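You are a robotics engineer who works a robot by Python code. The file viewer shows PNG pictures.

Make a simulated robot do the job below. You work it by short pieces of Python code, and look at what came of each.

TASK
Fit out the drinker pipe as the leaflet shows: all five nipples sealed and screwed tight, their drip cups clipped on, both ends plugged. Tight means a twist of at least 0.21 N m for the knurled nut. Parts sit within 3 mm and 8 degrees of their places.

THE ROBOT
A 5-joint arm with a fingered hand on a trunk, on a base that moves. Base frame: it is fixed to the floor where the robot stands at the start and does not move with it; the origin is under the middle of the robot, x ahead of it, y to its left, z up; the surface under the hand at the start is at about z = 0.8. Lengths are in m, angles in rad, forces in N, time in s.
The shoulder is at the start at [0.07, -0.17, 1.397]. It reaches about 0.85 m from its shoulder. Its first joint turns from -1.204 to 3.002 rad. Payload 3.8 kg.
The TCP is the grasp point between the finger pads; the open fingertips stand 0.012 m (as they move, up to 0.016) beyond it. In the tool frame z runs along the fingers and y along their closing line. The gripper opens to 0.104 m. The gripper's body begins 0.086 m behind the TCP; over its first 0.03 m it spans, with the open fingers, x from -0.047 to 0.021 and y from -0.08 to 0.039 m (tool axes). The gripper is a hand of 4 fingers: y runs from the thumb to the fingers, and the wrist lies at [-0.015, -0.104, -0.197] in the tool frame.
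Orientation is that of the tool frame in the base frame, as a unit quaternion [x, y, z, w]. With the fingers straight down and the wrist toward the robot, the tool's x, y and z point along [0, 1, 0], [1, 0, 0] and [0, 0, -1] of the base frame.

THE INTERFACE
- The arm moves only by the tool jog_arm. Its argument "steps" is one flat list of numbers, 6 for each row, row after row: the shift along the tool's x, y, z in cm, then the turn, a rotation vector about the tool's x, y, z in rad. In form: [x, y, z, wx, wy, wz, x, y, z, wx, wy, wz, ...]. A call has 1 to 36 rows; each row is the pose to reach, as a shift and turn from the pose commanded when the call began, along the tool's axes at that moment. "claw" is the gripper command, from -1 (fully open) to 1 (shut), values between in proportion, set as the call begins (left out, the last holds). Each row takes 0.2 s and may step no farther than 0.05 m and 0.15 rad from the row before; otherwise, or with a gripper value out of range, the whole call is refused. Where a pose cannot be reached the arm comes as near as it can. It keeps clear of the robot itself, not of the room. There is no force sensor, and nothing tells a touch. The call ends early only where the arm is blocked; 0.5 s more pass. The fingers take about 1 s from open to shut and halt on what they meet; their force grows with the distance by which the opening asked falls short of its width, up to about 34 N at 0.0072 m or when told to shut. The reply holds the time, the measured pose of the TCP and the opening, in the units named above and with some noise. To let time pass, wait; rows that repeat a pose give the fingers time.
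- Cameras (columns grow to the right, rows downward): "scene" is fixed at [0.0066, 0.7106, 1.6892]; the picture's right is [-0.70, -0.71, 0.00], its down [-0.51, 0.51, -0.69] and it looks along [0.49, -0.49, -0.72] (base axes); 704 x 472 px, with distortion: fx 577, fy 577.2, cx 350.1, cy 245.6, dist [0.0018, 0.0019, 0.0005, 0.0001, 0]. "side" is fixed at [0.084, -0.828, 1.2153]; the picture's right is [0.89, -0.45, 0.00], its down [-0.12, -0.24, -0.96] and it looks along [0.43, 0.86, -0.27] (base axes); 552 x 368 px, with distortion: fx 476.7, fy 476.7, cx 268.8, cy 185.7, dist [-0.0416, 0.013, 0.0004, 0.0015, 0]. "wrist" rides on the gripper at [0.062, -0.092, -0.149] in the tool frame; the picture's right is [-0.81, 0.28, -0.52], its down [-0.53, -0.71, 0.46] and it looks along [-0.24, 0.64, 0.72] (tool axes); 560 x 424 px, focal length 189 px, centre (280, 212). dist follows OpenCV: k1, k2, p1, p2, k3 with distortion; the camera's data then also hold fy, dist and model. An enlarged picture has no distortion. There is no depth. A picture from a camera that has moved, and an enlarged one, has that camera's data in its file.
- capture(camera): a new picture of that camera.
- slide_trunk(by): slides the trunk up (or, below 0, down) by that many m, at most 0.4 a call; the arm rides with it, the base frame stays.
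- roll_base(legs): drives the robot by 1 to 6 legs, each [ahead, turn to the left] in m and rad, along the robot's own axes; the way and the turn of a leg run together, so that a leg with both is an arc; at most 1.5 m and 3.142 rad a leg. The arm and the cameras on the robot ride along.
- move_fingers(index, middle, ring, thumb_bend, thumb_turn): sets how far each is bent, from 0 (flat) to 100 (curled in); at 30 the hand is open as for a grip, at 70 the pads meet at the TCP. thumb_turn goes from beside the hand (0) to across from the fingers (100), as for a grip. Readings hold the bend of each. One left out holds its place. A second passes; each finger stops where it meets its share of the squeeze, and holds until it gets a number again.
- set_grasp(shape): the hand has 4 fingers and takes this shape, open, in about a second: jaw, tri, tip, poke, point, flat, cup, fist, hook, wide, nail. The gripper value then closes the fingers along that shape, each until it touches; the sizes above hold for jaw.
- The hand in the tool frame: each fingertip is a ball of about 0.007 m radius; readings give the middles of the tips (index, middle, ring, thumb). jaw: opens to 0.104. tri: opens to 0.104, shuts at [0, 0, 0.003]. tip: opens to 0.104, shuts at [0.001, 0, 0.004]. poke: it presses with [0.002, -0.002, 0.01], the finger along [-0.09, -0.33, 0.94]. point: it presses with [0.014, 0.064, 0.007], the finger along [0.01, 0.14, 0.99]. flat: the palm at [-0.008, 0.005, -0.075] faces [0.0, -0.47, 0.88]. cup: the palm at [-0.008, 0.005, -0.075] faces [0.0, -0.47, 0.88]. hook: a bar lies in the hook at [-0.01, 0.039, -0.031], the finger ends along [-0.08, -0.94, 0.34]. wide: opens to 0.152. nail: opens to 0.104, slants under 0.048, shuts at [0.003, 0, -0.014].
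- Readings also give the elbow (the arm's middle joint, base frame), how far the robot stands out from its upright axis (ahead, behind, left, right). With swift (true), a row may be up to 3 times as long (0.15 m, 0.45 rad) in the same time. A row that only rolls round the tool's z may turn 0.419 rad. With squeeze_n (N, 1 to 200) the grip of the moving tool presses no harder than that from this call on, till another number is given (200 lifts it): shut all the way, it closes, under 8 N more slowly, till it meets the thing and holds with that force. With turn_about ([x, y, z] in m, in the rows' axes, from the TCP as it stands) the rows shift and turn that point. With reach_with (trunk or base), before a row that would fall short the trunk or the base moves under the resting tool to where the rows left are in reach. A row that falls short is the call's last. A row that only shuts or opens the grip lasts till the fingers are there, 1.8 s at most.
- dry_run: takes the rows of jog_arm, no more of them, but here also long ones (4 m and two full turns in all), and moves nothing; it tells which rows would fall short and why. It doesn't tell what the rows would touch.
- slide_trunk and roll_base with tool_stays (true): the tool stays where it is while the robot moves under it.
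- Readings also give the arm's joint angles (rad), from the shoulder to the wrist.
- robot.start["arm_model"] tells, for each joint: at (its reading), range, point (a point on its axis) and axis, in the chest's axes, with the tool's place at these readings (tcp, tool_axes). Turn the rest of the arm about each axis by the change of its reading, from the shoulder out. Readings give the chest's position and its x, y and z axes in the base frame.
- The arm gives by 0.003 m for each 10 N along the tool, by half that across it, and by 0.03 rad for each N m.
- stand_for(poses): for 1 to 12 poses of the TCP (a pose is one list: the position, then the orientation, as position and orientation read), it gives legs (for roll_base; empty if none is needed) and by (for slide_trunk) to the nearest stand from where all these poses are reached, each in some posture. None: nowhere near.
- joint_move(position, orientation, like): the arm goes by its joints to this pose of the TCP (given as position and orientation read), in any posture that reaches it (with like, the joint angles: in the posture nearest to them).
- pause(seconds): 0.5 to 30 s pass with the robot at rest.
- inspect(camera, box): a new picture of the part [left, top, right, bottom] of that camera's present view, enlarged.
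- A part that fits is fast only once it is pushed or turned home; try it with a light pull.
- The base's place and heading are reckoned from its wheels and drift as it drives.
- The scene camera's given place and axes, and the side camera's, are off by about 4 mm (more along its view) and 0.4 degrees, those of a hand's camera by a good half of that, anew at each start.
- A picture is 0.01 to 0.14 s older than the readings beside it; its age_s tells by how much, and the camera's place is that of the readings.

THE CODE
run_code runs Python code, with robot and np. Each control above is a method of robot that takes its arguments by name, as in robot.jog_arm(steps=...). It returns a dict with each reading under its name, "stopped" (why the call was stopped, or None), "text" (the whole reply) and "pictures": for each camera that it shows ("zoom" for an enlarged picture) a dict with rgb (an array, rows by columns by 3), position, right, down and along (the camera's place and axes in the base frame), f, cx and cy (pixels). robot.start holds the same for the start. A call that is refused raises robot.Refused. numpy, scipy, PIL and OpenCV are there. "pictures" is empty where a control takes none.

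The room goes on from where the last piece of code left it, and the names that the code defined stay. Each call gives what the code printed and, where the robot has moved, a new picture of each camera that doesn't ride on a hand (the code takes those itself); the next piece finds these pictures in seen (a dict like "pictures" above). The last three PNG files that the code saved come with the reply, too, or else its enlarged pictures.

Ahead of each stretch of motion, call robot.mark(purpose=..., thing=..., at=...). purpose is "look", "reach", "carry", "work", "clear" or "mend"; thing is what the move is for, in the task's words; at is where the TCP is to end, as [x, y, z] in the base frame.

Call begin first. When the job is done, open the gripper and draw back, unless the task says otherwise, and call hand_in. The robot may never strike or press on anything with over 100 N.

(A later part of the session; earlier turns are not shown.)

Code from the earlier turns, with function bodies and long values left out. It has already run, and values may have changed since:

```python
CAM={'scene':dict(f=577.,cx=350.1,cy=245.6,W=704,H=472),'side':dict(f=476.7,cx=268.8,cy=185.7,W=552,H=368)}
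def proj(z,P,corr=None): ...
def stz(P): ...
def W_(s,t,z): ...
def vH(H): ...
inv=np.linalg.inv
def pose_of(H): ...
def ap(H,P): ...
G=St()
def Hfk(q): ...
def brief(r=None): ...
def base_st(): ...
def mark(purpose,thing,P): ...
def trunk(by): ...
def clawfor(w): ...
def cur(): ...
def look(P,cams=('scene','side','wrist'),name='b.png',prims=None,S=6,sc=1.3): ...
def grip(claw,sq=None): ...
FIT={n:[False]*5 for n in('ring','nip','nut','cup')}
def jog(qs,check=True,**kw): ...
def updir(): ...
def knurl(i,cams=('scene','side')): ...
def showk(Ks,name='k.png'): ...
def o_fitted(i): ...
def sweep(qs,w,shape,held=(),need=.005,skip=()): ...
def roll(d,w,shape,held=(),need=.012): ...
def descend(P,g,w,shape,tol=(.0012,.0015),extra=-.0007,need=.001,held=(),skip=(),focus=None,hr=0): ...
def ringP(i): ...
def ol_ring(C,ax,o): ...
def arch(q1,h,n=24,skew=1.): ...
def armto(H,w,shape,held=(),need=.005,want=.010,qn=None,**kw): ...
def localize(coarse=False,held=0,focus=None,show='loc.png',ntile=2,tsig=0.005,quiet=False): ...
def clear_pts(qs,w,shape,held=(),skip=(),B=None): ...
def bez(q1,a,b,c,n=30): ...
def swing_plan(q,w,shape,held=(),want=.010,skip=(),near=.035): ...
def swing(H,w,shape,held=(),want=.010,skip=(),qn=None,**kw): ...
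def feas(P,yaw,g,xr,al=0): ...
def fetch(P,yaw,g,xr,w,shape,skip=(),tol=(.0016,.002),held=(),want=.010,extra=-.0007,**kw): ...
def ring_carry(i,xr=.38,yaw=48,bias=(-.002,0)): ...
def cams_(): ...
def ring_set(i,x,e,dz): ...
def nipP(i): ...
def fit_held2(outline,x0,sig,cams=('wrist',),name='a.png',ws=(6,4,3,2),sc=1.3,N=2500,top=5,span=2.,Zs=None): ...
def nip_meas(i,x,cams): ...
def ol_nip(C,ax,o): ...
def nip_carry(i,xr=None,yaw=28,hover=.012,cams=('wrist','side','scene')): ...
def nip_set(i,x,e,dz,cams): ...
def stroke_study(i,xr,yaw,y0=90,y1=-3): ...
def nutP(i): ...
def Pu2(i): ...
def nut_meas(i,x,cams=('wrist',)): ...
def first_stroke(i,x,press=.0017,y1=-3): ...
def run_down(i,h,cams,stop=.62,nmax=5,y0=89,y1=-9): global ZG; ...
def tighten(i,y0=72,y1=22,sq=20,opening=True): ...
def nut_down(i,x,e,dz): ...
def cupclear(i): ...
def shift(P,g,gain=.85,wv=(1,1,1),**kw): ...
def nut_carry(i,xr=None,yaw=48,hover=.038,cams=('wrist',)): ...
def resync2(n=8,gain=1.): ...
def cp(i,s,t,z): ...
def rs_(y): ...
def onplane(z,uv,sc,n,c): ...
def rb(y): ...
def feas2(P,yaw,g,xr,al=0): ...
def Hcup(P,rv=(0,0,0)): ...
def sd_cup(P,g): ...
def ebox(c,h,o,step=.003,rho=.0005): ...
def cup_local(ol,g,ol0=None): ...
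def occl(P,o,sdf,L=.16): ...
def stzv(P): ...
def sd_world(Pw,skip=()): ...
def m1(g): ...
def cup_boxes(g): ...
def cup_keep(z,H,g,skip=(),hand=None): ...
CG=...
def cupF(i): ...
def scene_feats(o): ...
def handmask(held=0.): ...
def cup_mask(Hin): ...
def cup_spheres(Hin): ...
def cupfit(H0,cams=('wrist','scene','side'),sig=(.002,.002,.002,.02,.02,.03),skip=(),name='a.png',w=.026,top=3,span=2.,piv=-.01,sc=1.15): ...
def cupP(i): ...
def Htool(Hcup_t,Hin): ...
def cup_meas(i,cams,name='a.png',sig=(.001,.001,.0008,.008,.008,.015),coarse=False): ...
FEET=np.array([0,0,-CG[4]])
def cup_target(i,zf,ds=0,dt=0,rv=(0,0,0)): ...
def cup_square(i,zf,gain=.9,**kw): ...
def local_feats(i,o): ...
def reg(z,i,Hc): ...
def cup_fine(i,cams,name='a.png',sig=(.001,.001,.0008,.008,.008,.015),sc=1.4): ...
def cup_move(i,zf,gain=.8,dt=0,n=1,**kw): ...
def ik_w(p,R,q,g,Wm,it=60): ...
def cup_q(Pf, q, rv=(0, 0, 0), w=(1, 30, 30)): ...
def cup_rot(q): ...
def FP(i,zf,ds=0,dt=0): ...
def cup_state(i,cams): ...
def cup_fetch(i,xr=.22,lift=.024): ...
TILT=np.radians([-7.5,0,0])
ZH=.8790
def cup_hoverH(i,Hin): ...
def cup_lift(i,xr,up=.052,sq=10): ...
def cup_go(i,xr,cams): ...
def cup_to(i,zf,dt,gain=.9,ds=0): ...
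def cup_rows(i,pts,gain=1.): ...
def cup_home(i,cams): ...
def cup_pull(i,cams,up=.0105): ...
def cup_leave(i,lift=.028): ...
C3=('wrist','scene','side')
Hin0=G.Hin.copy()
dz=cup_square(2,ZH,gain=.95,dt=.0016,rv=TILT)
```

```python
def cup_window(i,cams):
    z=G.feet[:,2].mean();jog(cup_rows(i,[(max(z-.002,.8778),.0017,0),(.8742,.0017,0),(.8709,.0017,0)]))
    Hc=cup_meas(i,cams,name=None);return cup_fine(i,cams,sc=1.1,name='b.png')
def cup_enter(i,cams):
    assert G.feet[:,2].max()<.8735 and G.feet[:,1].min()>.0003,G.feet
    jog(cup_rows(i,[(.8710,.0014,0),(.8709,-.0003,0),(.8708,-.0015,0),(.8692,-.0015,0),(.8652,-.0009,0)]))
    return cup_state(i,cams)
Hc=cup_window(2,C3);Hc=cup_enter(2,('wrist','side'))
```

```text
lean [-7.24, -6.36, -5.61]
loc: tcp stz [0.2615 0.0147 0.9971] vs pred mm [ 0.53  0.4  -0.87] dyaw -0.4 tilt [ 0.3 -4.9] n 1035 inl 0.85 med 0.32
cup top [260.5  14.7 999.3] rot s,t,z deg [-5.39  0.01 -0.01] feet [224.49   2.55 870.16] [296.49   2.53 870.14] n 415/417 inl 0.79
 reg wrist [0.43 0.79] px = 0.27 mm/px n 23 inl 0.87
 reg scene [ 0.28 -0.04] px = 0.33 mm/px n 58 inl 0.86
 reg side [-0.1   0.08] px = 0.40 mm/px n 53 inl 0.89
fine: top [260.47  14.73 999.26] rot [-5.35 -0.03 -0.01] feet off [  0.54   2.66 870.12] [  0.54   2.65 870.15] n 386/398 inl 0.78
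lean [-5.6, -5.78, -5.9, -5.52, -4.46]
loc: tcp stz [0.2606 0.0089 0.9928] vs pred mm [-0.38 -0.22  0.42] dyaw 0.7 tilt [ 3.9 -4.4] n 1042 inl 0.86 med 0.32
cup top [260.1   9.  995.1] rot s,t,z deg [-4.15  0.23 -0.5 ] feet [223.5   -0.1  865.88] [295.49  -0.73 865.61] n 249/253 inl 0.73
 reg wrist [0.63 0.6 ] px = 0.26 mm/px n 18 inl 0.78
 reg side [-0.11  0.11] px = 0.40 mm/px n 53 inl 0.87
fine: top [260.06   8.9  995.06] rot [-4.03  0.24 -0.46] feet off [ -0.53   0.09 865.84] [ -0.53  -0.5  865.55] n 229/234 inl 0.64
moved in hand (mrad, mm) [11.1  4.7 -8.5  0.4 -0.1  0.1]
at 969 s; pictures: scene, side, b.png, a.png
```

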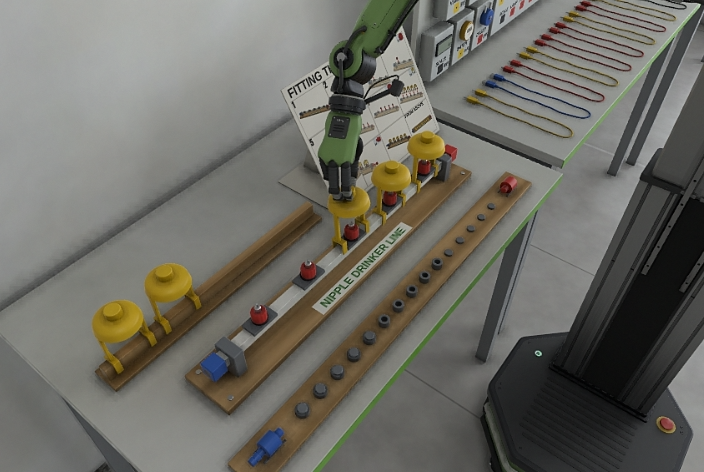

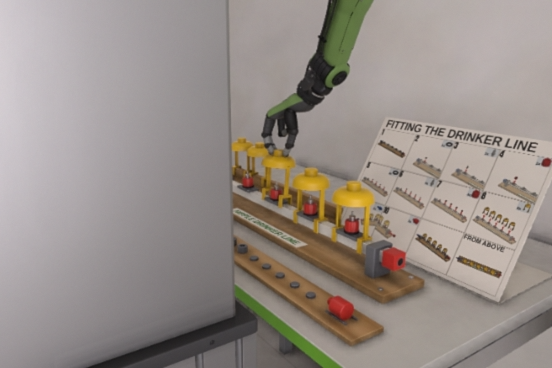

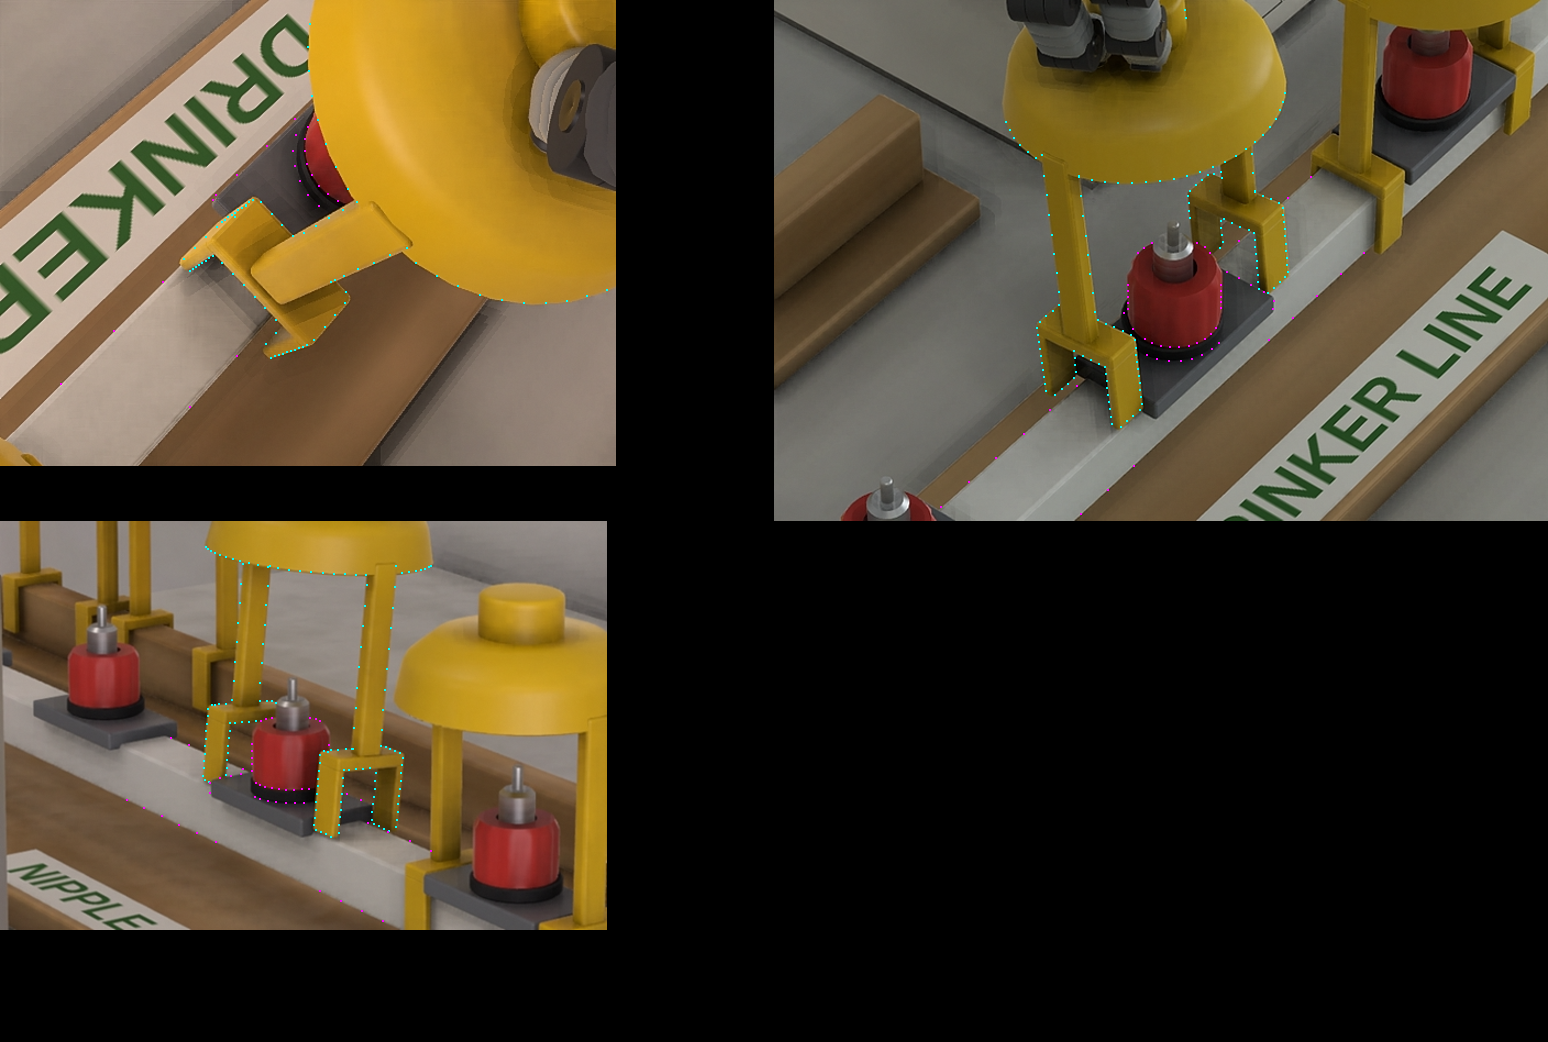

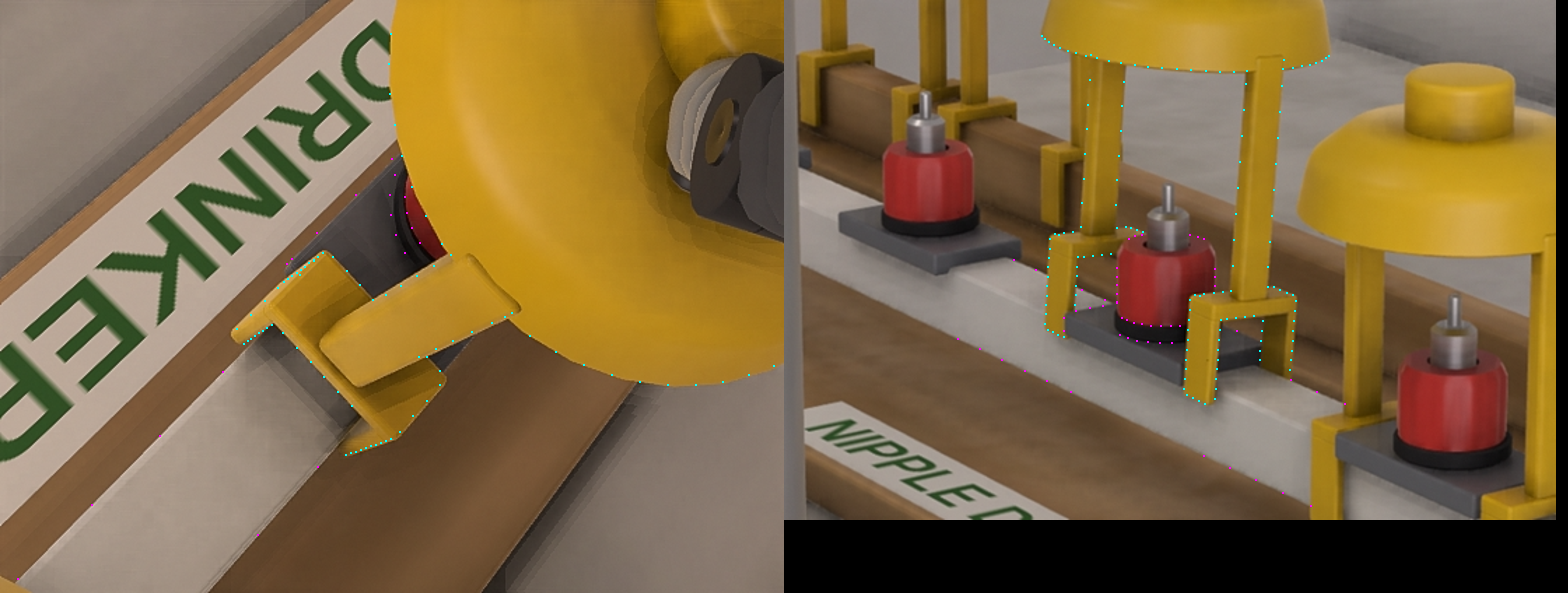

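```python
print(C3, ZH, TILT)
print(brief())
```

```text
('wrist', 'scene', 'side') 0.879 [-0.1309  0.      0.    ]
t 968.6 dq [ 0.004 -0.001 -0.002  0.003 -0.002] dpose(tool) mm [-0.5  1.3 -0.7] mrad [-4.3 -1.  -1.4] chest [0.1039, -0.2967, 1.4059] cz 1.4048 w 0.0225 bend [63.0, 63.0, 100.0, 62.0, 100.0]
None
at 969 s; pictures: none, as the robot has not moved
```

```python
Hc=cup_home(2,C3)
Hc=cup_pull(2,C3,.010)
```

```text
lean [-2.23, -0.66, 0.93, 2.15]
Traceback (most recent call last):
  File "code174", line 1, in <module>
    Hc=cup_home(2,C3)
  File "code167", line 2, in cup_home
    qs=cup_rows(i,[(.8600,-.0002,0),(.8550,0,0),(.8505,0,0),(.8475,0,0)]);assert abs(cup_rot(qs[-1])[0])<1.5
                                                                                 ^^^^^^^^^^^^^^^^^^^^^^^^^^^
AssertionError
at 969 s; pictures: none, as the robot has not moved
```

```python
print(CG,FEET)
print(stz(ap(cur()@G.Hin,FEET)))
```

```text
[0.036  0.0059 0.014  0.1011 0.1297 0.1055 0.0114 0.0027 0.0044 0.0407 0.0362 0.0381] [ 0.      0.     -0.1297]
[ 0.2595 -0.0002  0.8657]
at 969 s; pictures: none, as the robot has not moved
```

```python
def cup_home(i,cams):
    zs=np.arange(.8600,.8474,-.0005);q=G.q;L=[]
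    for z in zs:
        q=cup_q(FP(i,z,0,0),q);q=cup_q(FP(i,z,0,0),q,rv=[np.radians(cup_rot(q)[0]),0,0]);L.append(cup_rot(q)[0])
    k=int(np.argmin(np.abs(L)));ze=zs[k];print('upright at',ze,L[k]);assert abs(L[k])<1.5
    n=max(2,int(np.ceil((.8652-ze)/.0045)));zz=np.linspace(.8652,ze,n+1)[1:]
    qs=cup_rows(i,[(z,-.0002 if j==0 else 0,0) for j,z in enumerate(zz)])
    mark('work','drip cup %d'%(i+1),(G.B@Hfk(qs[-1]))[:3,3]-[0,0,ze-.8468]);jog(qs);trunk(.8403-ze);brief();G.Bpress=G.B.copy();return cup_state(i,cams)
Hc=cup_home(2,C3)
```

```text
upright at 0.8530000000000008 0.02
lean [-2.55, -1.32, 0.02]
t 970.5 dq [ 0.003  0.013 -0.01   0.011  0.009] dpose(tool) mm [-3.   3.5 -5.1] mrad [-0.8  0.7 -5.6] chest [0.1006, -0.3008, 1.3941] cz 1.3921 w 0.0222 bend [64.0, 63.0, 100.0, 61.0, 100.0]
loc: tcp stz [0.2599 0.0005 0.9739] vs pred mm [-0.63  0.33  6.18] dyaw 1.7 tilt [ 1.2 -3.3] n 1031 inl 0.85 med 0.31
cup top [259.9  -0.2 976.6] rot s,t,z deg [ 0.   -0.05  0.12] feet [223.97  -0.23 846.92] [295.97  -0.07 846.98] n 329/342 inl 0.78
 reg wrist [0.72 1.48] px = 0.25 mm/px n 8 inl 1.00
 reg scene [-0.01  0.09] px = 0.33 mm/px n 50 inl 0.72
 reg side [-0.24  0.07] px = 0.40 mm/px n 60 inl 0.83
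fine: top [259.96  -0.2  976.65] rot [ 0.04 -0.02  0.06] feet off [  0.    -0.16 846.95] [  0.    -0.08 846.97] n 315/326 inl 0.70
moved in hand (mrad, mm) [-2.3  1.  -0.7  0.6 -0.5  0.5]
at 971 s; pictures: scene, side, a.png
```

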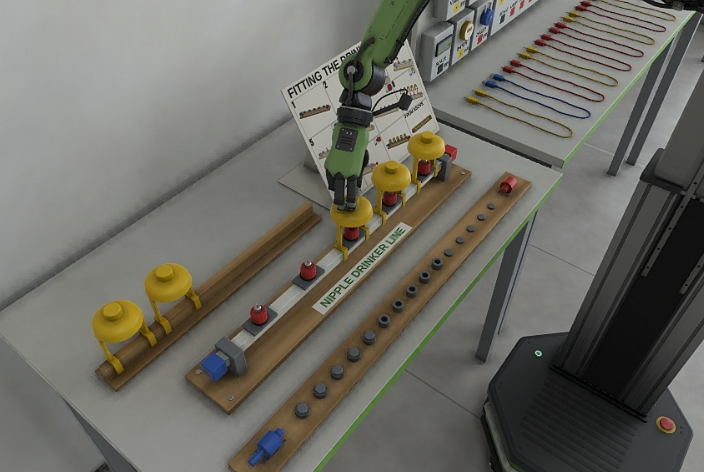

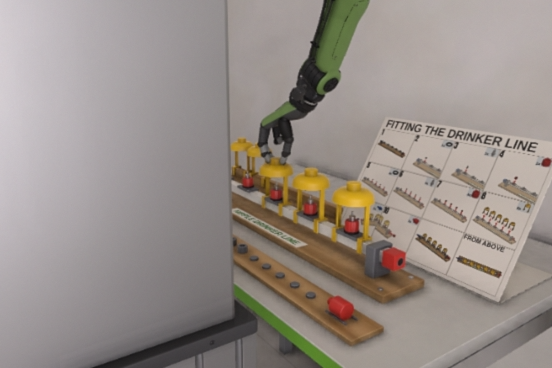

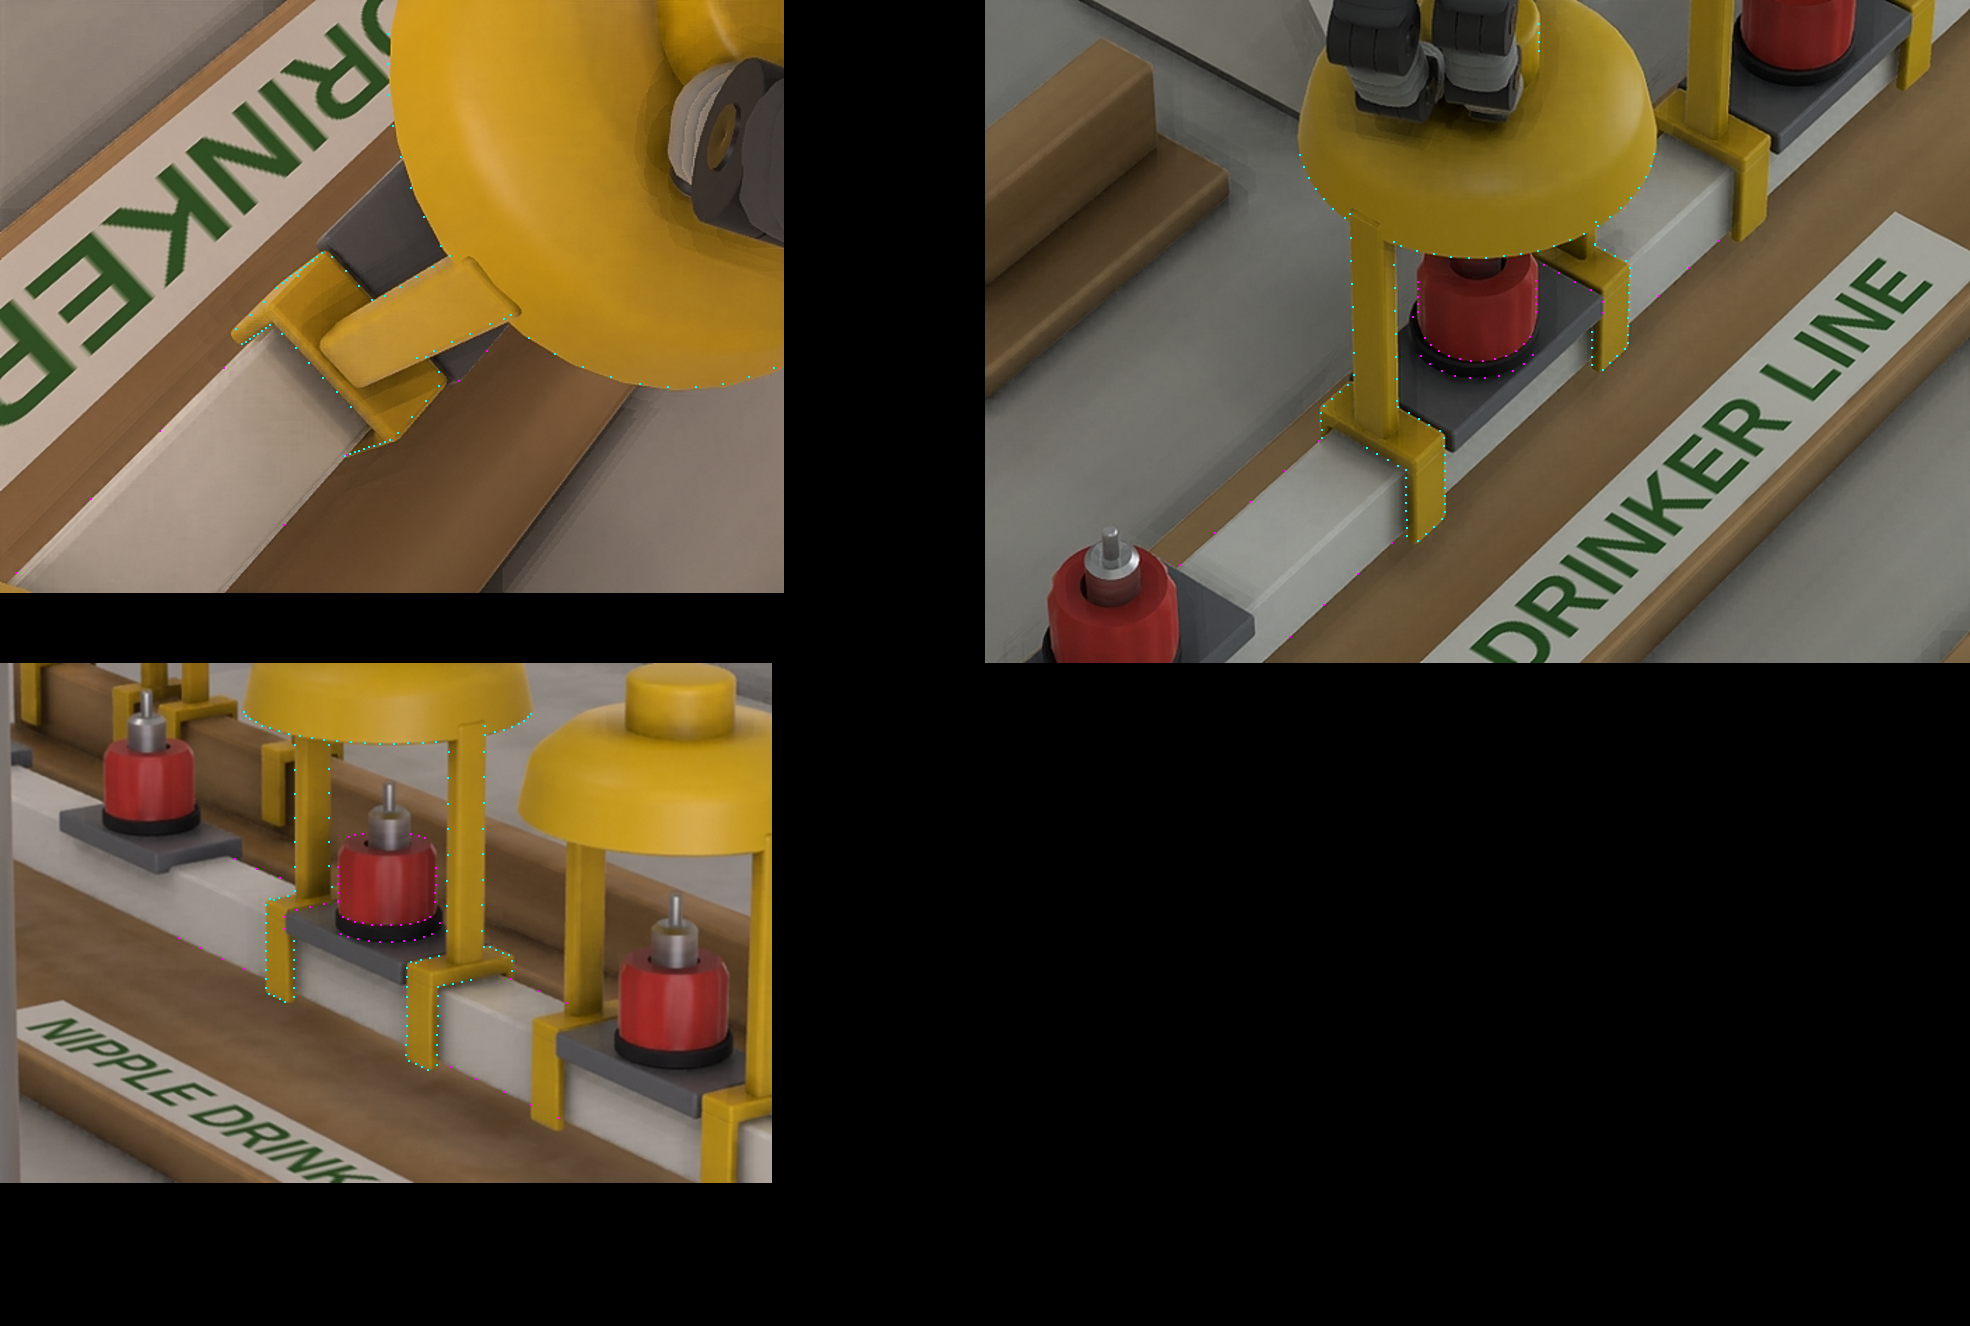

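```python
Hc=cup_pull(2,C3,.010)
```

```text
grip t 971.2 w 0.0225 bend [63.0, 63.0, 100.0, 61.0, 100.0] tips [[0.0084, 0.0168, 0.0032], [-0.0088, 0.0159, 0.0033], [-0.025, -0.0042, -0.0661], [0.0002, -0.0189, 0.0024]]
loc: tcp stz [0.2605 0.0013 0.9766] vs pred mm [ 0.55  0.79 -7.28] dyaw -3.1 tilt [ 4.2 -7.8] n 1040 inl 0.85 med 0.31
cup top [260.   -0.2 976.9] rot s,t,z deg [-0.02  0.09  0.21] feet [223.81  -0.38 847.22] [295.8   -0.11 847.11] n 338/348 inl 0.71
 reg wrist [0.7  1.28] px = 0.25 mm/px n 8 inl 1.00
 reg scene [-0.02  0.09] px = 0.33 mm/px n 51 inl 0.71
 reg side [-0.26  0.19] px = 0.40 mm/px n 60 inl 0.87
fine: top [260.01  -0.46 976.84] rot [ 0.06 -0.11 -0.13] feet off [  0.27  -0.24 847.08] [  0.27  -0.41 847.22] n 306/327 inl 0.68
moved in hand (mrad, mm) [ 2.9 -6.4 -0.2 -0.5 -1.1 -2.5]
tcp went 2.7 w 0.0232
at 972 s; pictures: scene, side, a.png
```

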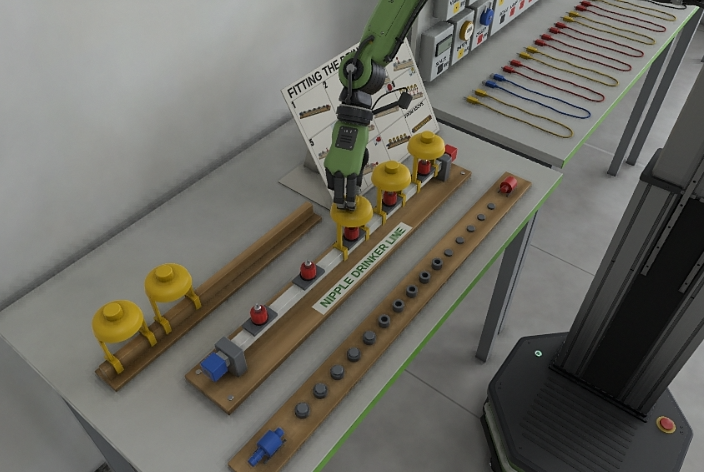

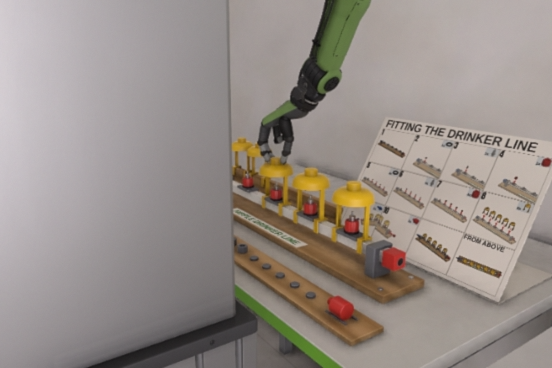

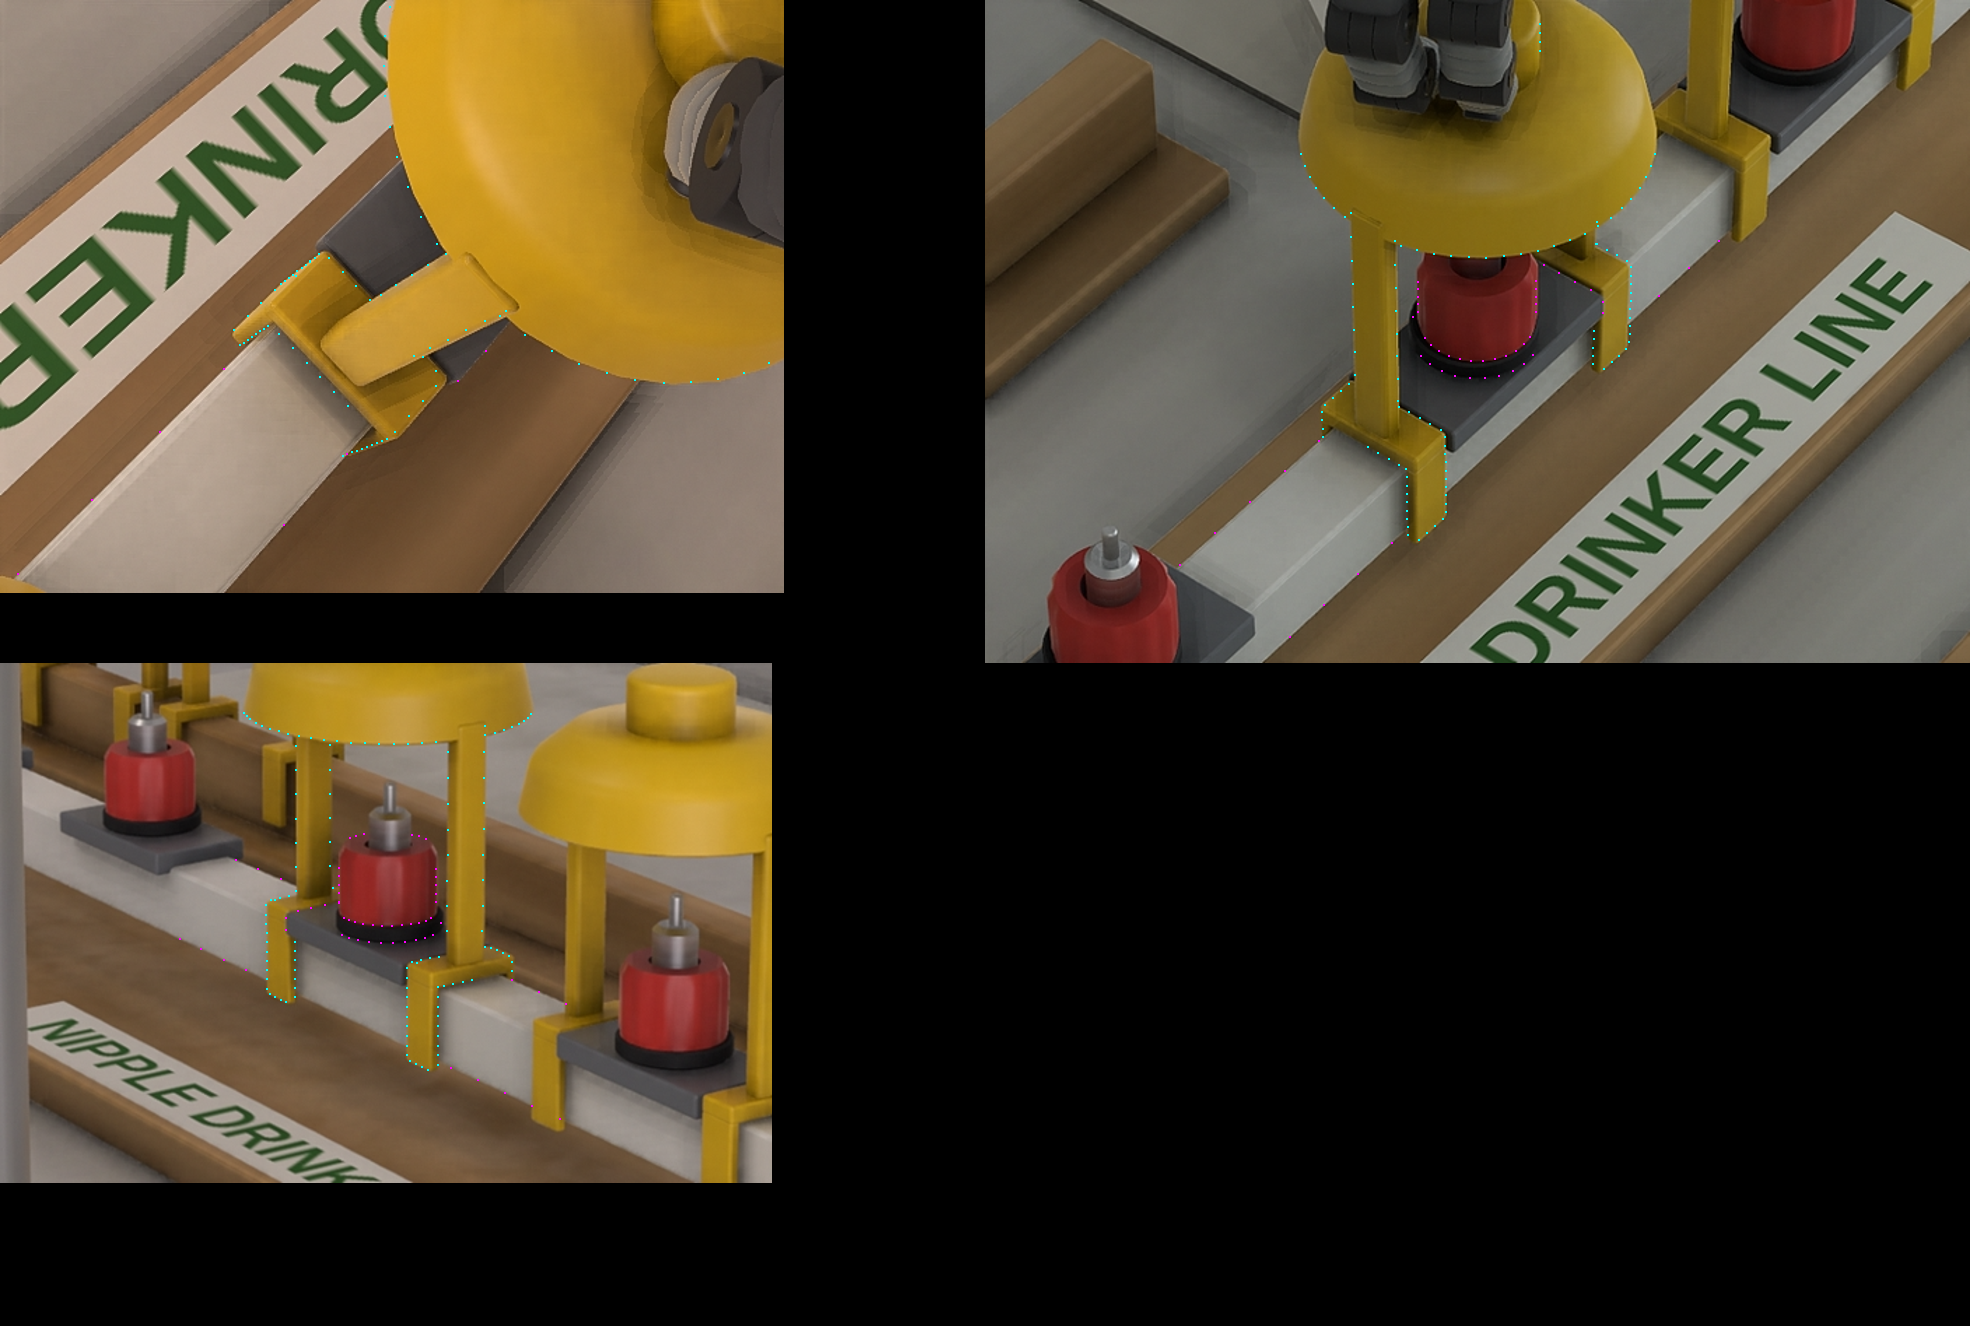

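```python
cup_leave(2);resync2(n=0,gain=.7)
print(base_st())
for sb in (.28,.16,.053,-.2):
    print(sb,np.round(W_(sb,-.525,0),3))
w=robot.capture(camera='wrist')['pictures']['wrist']
from PIL import Image
Image.fromarray(w['rgb']).resize((1120,848)).save('a.png')
Image.fromarray(robot.start['pictures']['side']['rgb']).resize((1104,736)).save('b.png')
Image.fromarray(robot.start['pictures']['scene']['rgb']).resize((1056,708)).save('c.png')
```

```text
grip t 973.4 w 0.0392 bend [54.0, 54.0, 95.0, 55.0, 100.0] tips [[0.0097, 0.0269, 0.0038], [-0.0083, 0.0269, 0.0039], [-0.0249, -0.0074, -0.0562], [0.0002, -0.0285, 0.0035]]
t 974.5 dq [ 0.009 -0.008 -0.005  0.006 -0.006] dpose(tool) mm [-2.3  0.9 -0.5] mrad [-7.1 -2.4 -1. ] chest [0.1035, -0.2968, 1.432] cz 1.4301 w 0.0392 bend [54.0, 54.0, 95.0, 55.0, 100.0]
resync by [ 0.0056 -0.0058 -0.0043  0.0035 -0.0041] sd [0. 0. 0. 0. 0.] 1
tilt [ 2.9 -1.4] [ 0.6354 -0.5268 90.9073]
[ 0.6354 -0.5268 90.9073]
0.28 [0.07  0.054 0.   ]
0.16 [0.054 0.173 0.   ]
0.053 [0.041 0.279 0.   ]
-0.2 [0.009 0.53  0.   ]
at 974 s; pictures: scene, side, a.png, b.png, c.png
```

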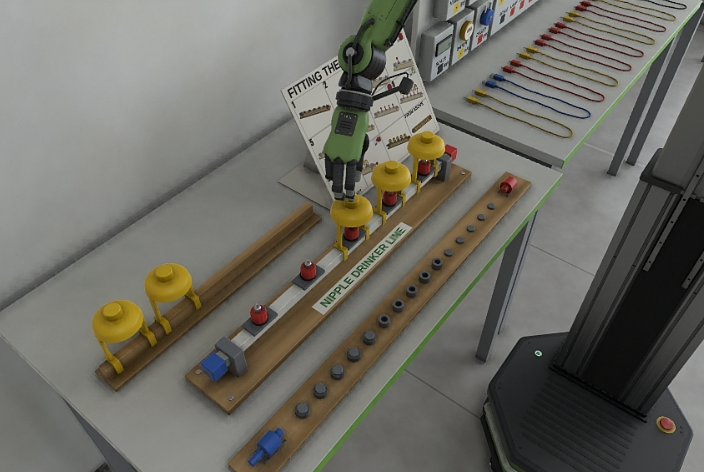

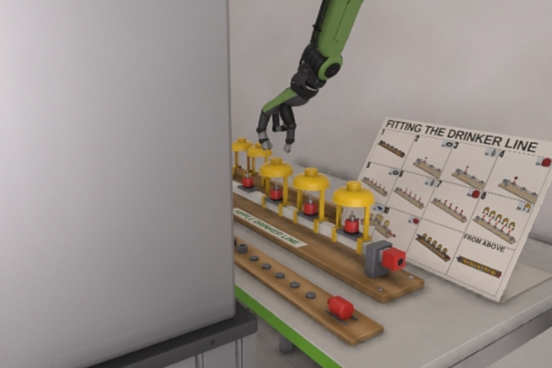

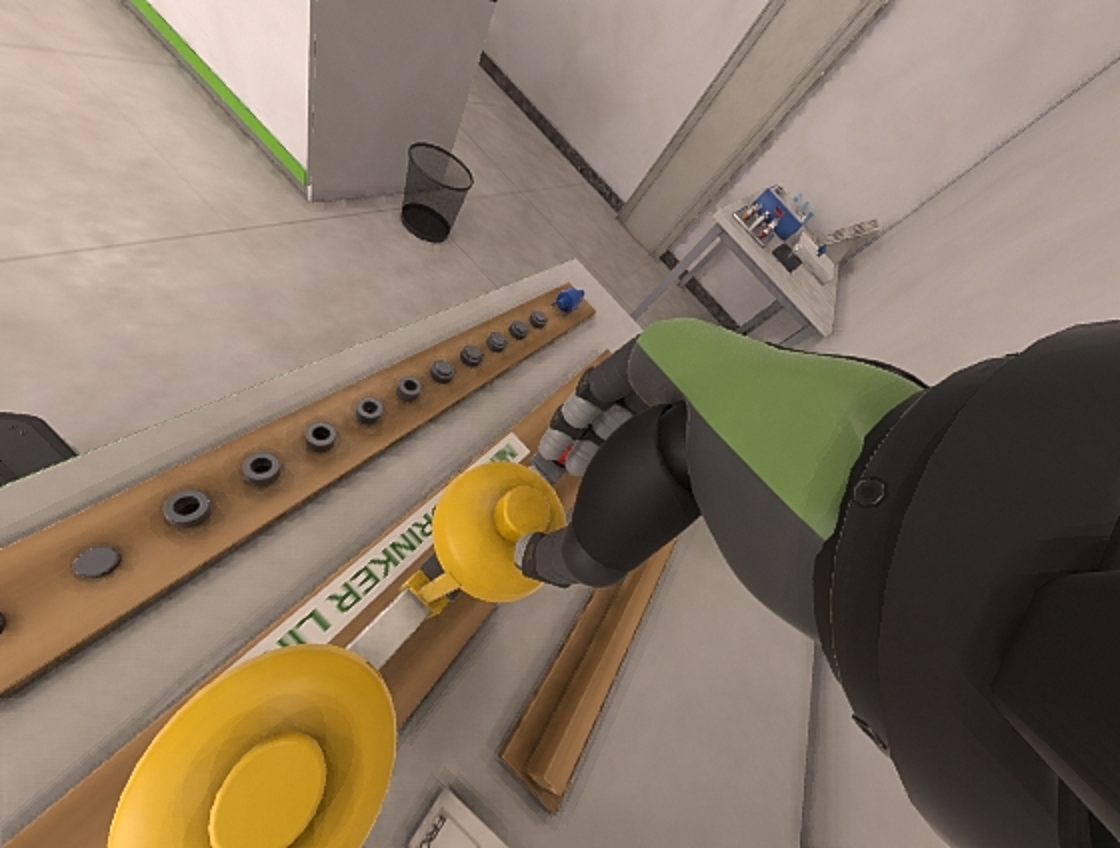

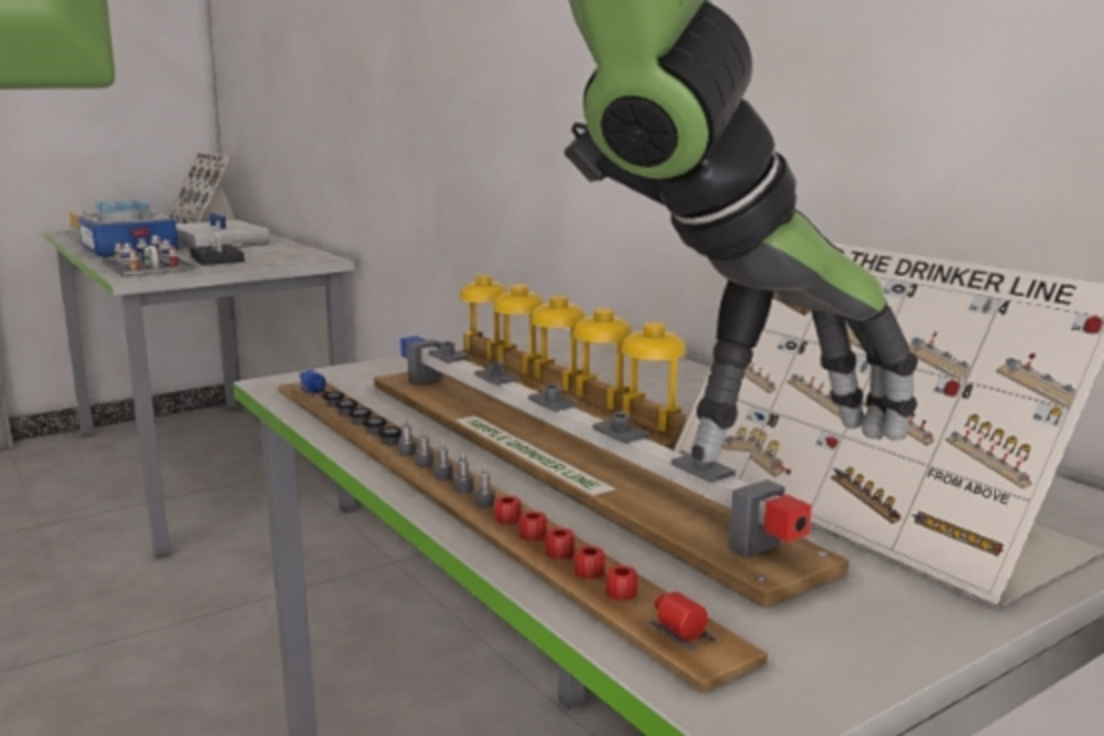

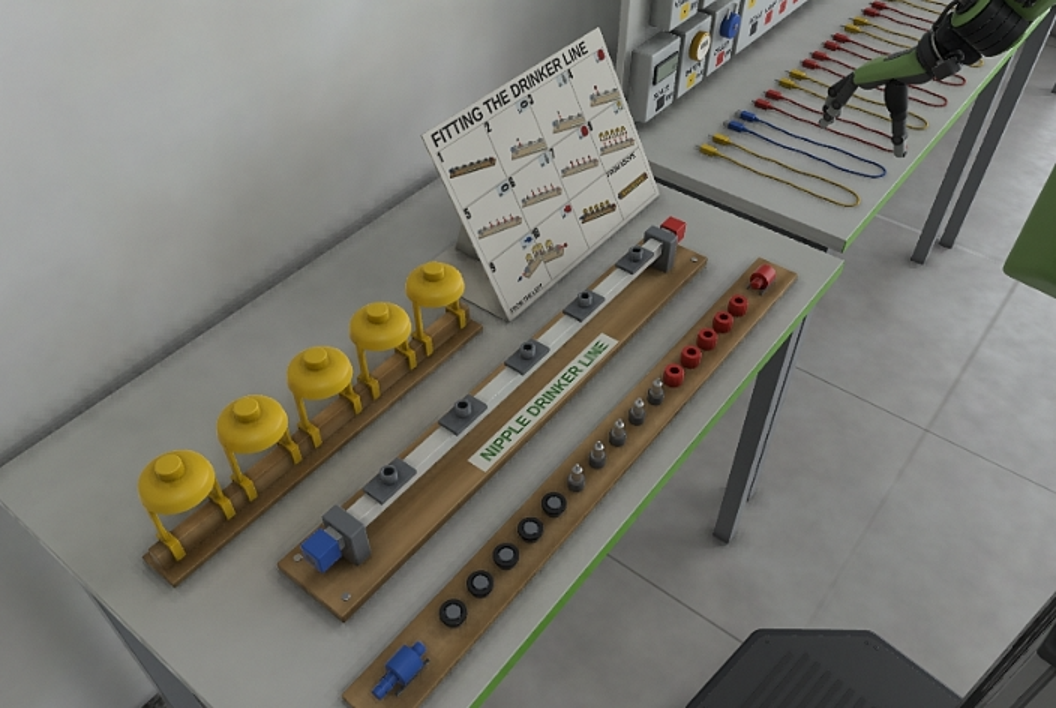

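```python
Hc_=cur()@G.X
Rw,pw=pose_of(Hc_)
def floorpt(u,v):
    c=CAM['wrist'];d=np.array([(u-c['cx'])/c['f'],(v-c['cy'])/c['f'],1.])
    z=dict(Rw=Rw,pw=pw,f=c['f'],cx=c['cx'],cy=c['cy'])
    for M in (Rw,Rw.T):
        dd=M@d;P=pw-dd*pw[2]/dd[2]
        if np.linalg.norm(proj(z,P)[0]-[u,v])<.5: return stz(P)
for uv in [(212,120),(155,100),(38,228)]: print(uv,floorpt(*uv))
assert floorpt(212,120)[0]<-.6
e,dz=cup_fetch(1);print(e,dz)
look(cupP(1),('wrist','scene'),'a.png')
```

```text
(212, 120) [-0.8845 -1.0244  0.    ]
(155, 100) [-0.5644 -1.3074  0.    ]
(38, 228) [ 0.3903 -0.6783  0.    ]
base s,t,h [ 0.1769 -0.5375 91.837 ] [0.0253, 0.1566, 1.748]
loc: tcp stz [-0.2068 -0.0128  1.0053] vs pred mm [-0.36  2.73  0.73] dyaw -2.5 tilt [3.2 1.3] n 537 inl 0.83 med 0.33
dz -0.1124862049882109
swing (0, 0, 1) rows 10 slack 66.9 clear 78.9 cupT0 start 131.4 max tilt 0.8
loc: tcp stz [-0.0601  0.1617  1.0571] vs pred mm [1.24 0.37 0.92] dyaw -2.3 tilt [2.6 0.8] n 1128 inl 0.83 med 0.34
target - grip: tool x,y mm [-0.07  1.29] dz mm -113.4
loc: tcp stz [-0.0605  0.1611  0.9444] vs pred mm [-0.41 -0.52  0.99] dyaw 1.6 tilt [5.3 1.9] n 706 inl 0.77 med 0.37
t 981.6 dq [-0.     0.001 -0.005  0.009  0.005] dpose(tool) mm [-0.9  0.4 -2.1] mrad [-0.7  5.3 -2.6] chest [0.0262, 0.1566, 1.3178] cz 1.3164 w 0.039 bend [54.0, 54.0, 95.0, 55.0, 100.0]
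target - grip: tool x,y mm [-0.43  0.72] dz mm -0.7
[-0.0004  0.0007] -0.0006993358366513824
at 982 s; pictures: scene, side, a.png
```

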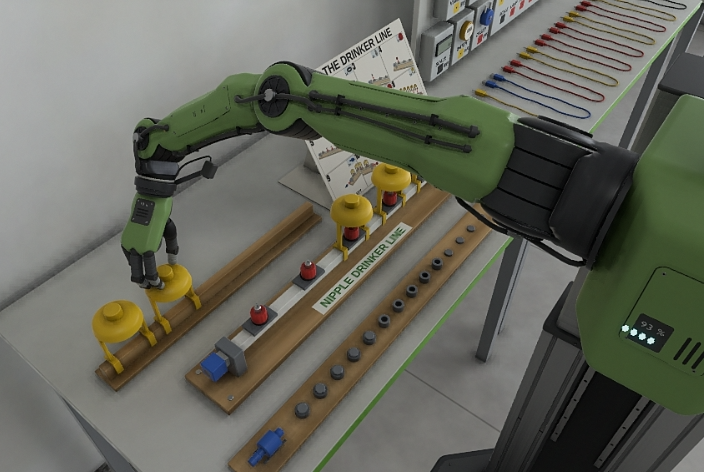

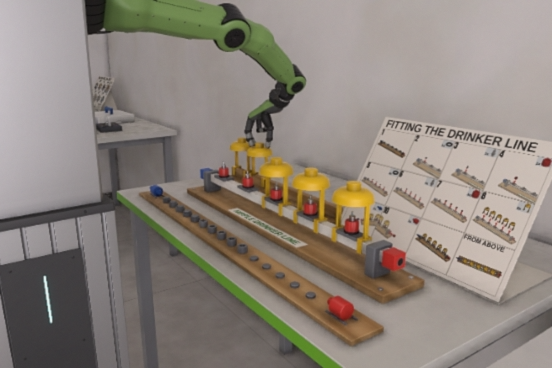

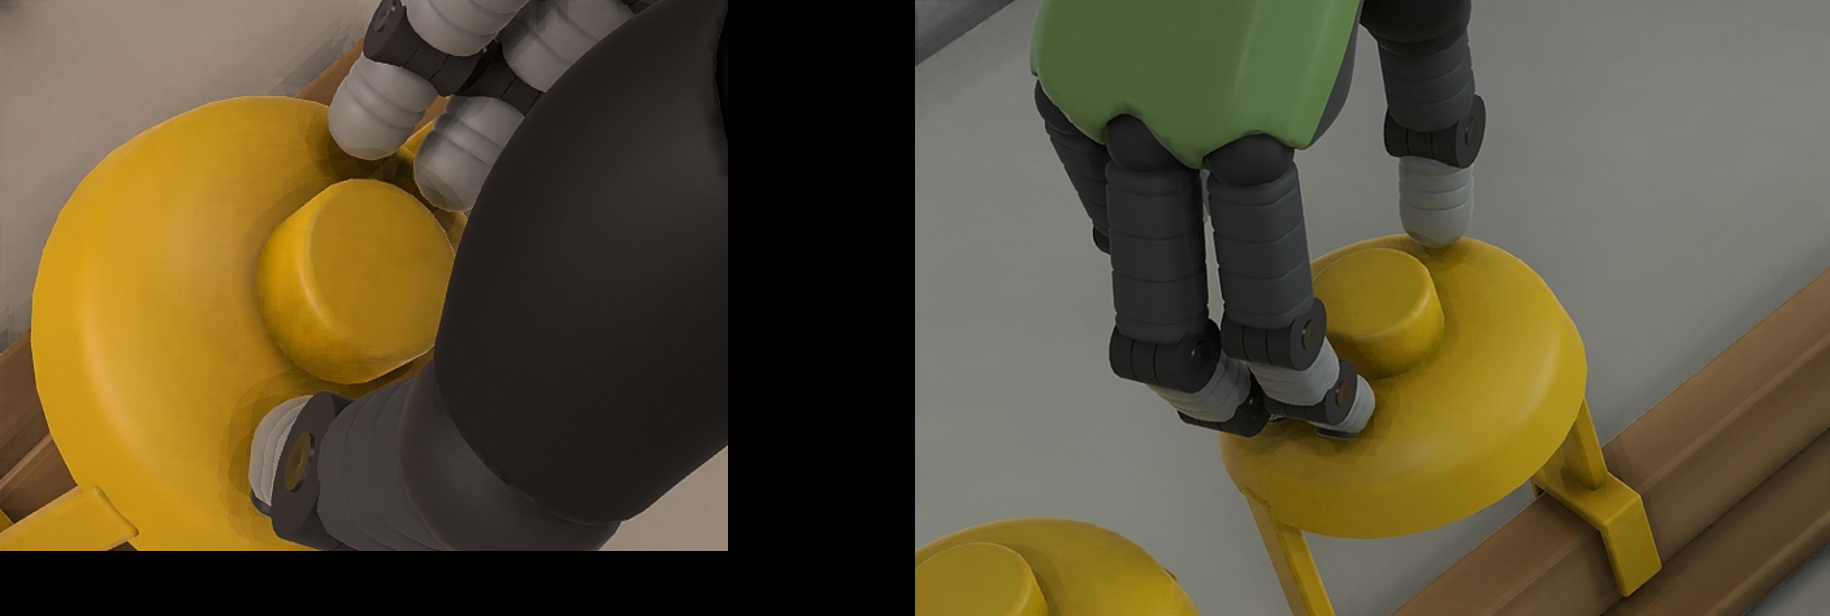

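```python
cup_lift(1,.37,sq=20); Hc=cup_go(1,.37,C3)
```

```text
grip t 982.7 w 0.0215 bend [63.0, 63.0, 96.0, 60.0, 100.0] tips [[0.0076, 0.0151, 0.005], [-0.0095, 0.0164, 0.0041], [-0.025, -0.0063, -0.0566], [-0.0008, -0.0213, 0.0031]]
drive -0.340751538460949 dz 0.08028500308490363 chest 1.4486552431304884
loc: tcp stz [-0.0604  0.1615  1.0741] vs pred mm [ 0.04  0.37 -2.51] dyaw -1.3 tilt [5.6 3.1] n 776 inl 0.85 med 0.36
cup top [ -59.3  160.9 1076.7] rot s,t,z deg [ 0.33 -0.17 -0.25] feet [-94.93 161.79 946.86] [-22.93 161.47 947.07] n 446/450 inl 0.76
in hand mm [ 1.  -0.9 -2.5]
drive -0.34065300500920215 above hover 0.05219205789156501
swing (0.03, 0, 1) rows 10 slack 1.9 clear 15.9 cupT0 start 30.9 max tilt 8.0
drive clearance 0.012100187019460203
base s,t,h [ 0.5029 -0.5237 91.7498] [0.0851, -0.1735, 1.749]
t 989.7 dq [ 0.006 -0.002 -0.004  0.01  -0.006] dpose(tool) mm [ 0.  -0.1 -1.2] mrad [-5.4  2.2 -9.2] chest [0.0855, -0.1673, 1.4498] cz 1.4487 w 0.0186 bend [64.0, 64.0, 100.0, 62.0, 100.0]
loc: tcp stz [0.1173 0.017  1.057 ] vs pred mm [ 0.72 -2.28 -0.21] dyaw 9.2 tilt [ 4.3 -1.5] n 865 inl 0.86 med 0.34
cup top [ 118.4   16.7 1058.8] rot s,t,z deg [-7.08  0.09  0.39] feet [ 82.22   0.46 930.21] [154.22   0.94 930.07] n 454/457 inl 0.70
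at 990 s; pictures: scene, side, b.png, a.png
```

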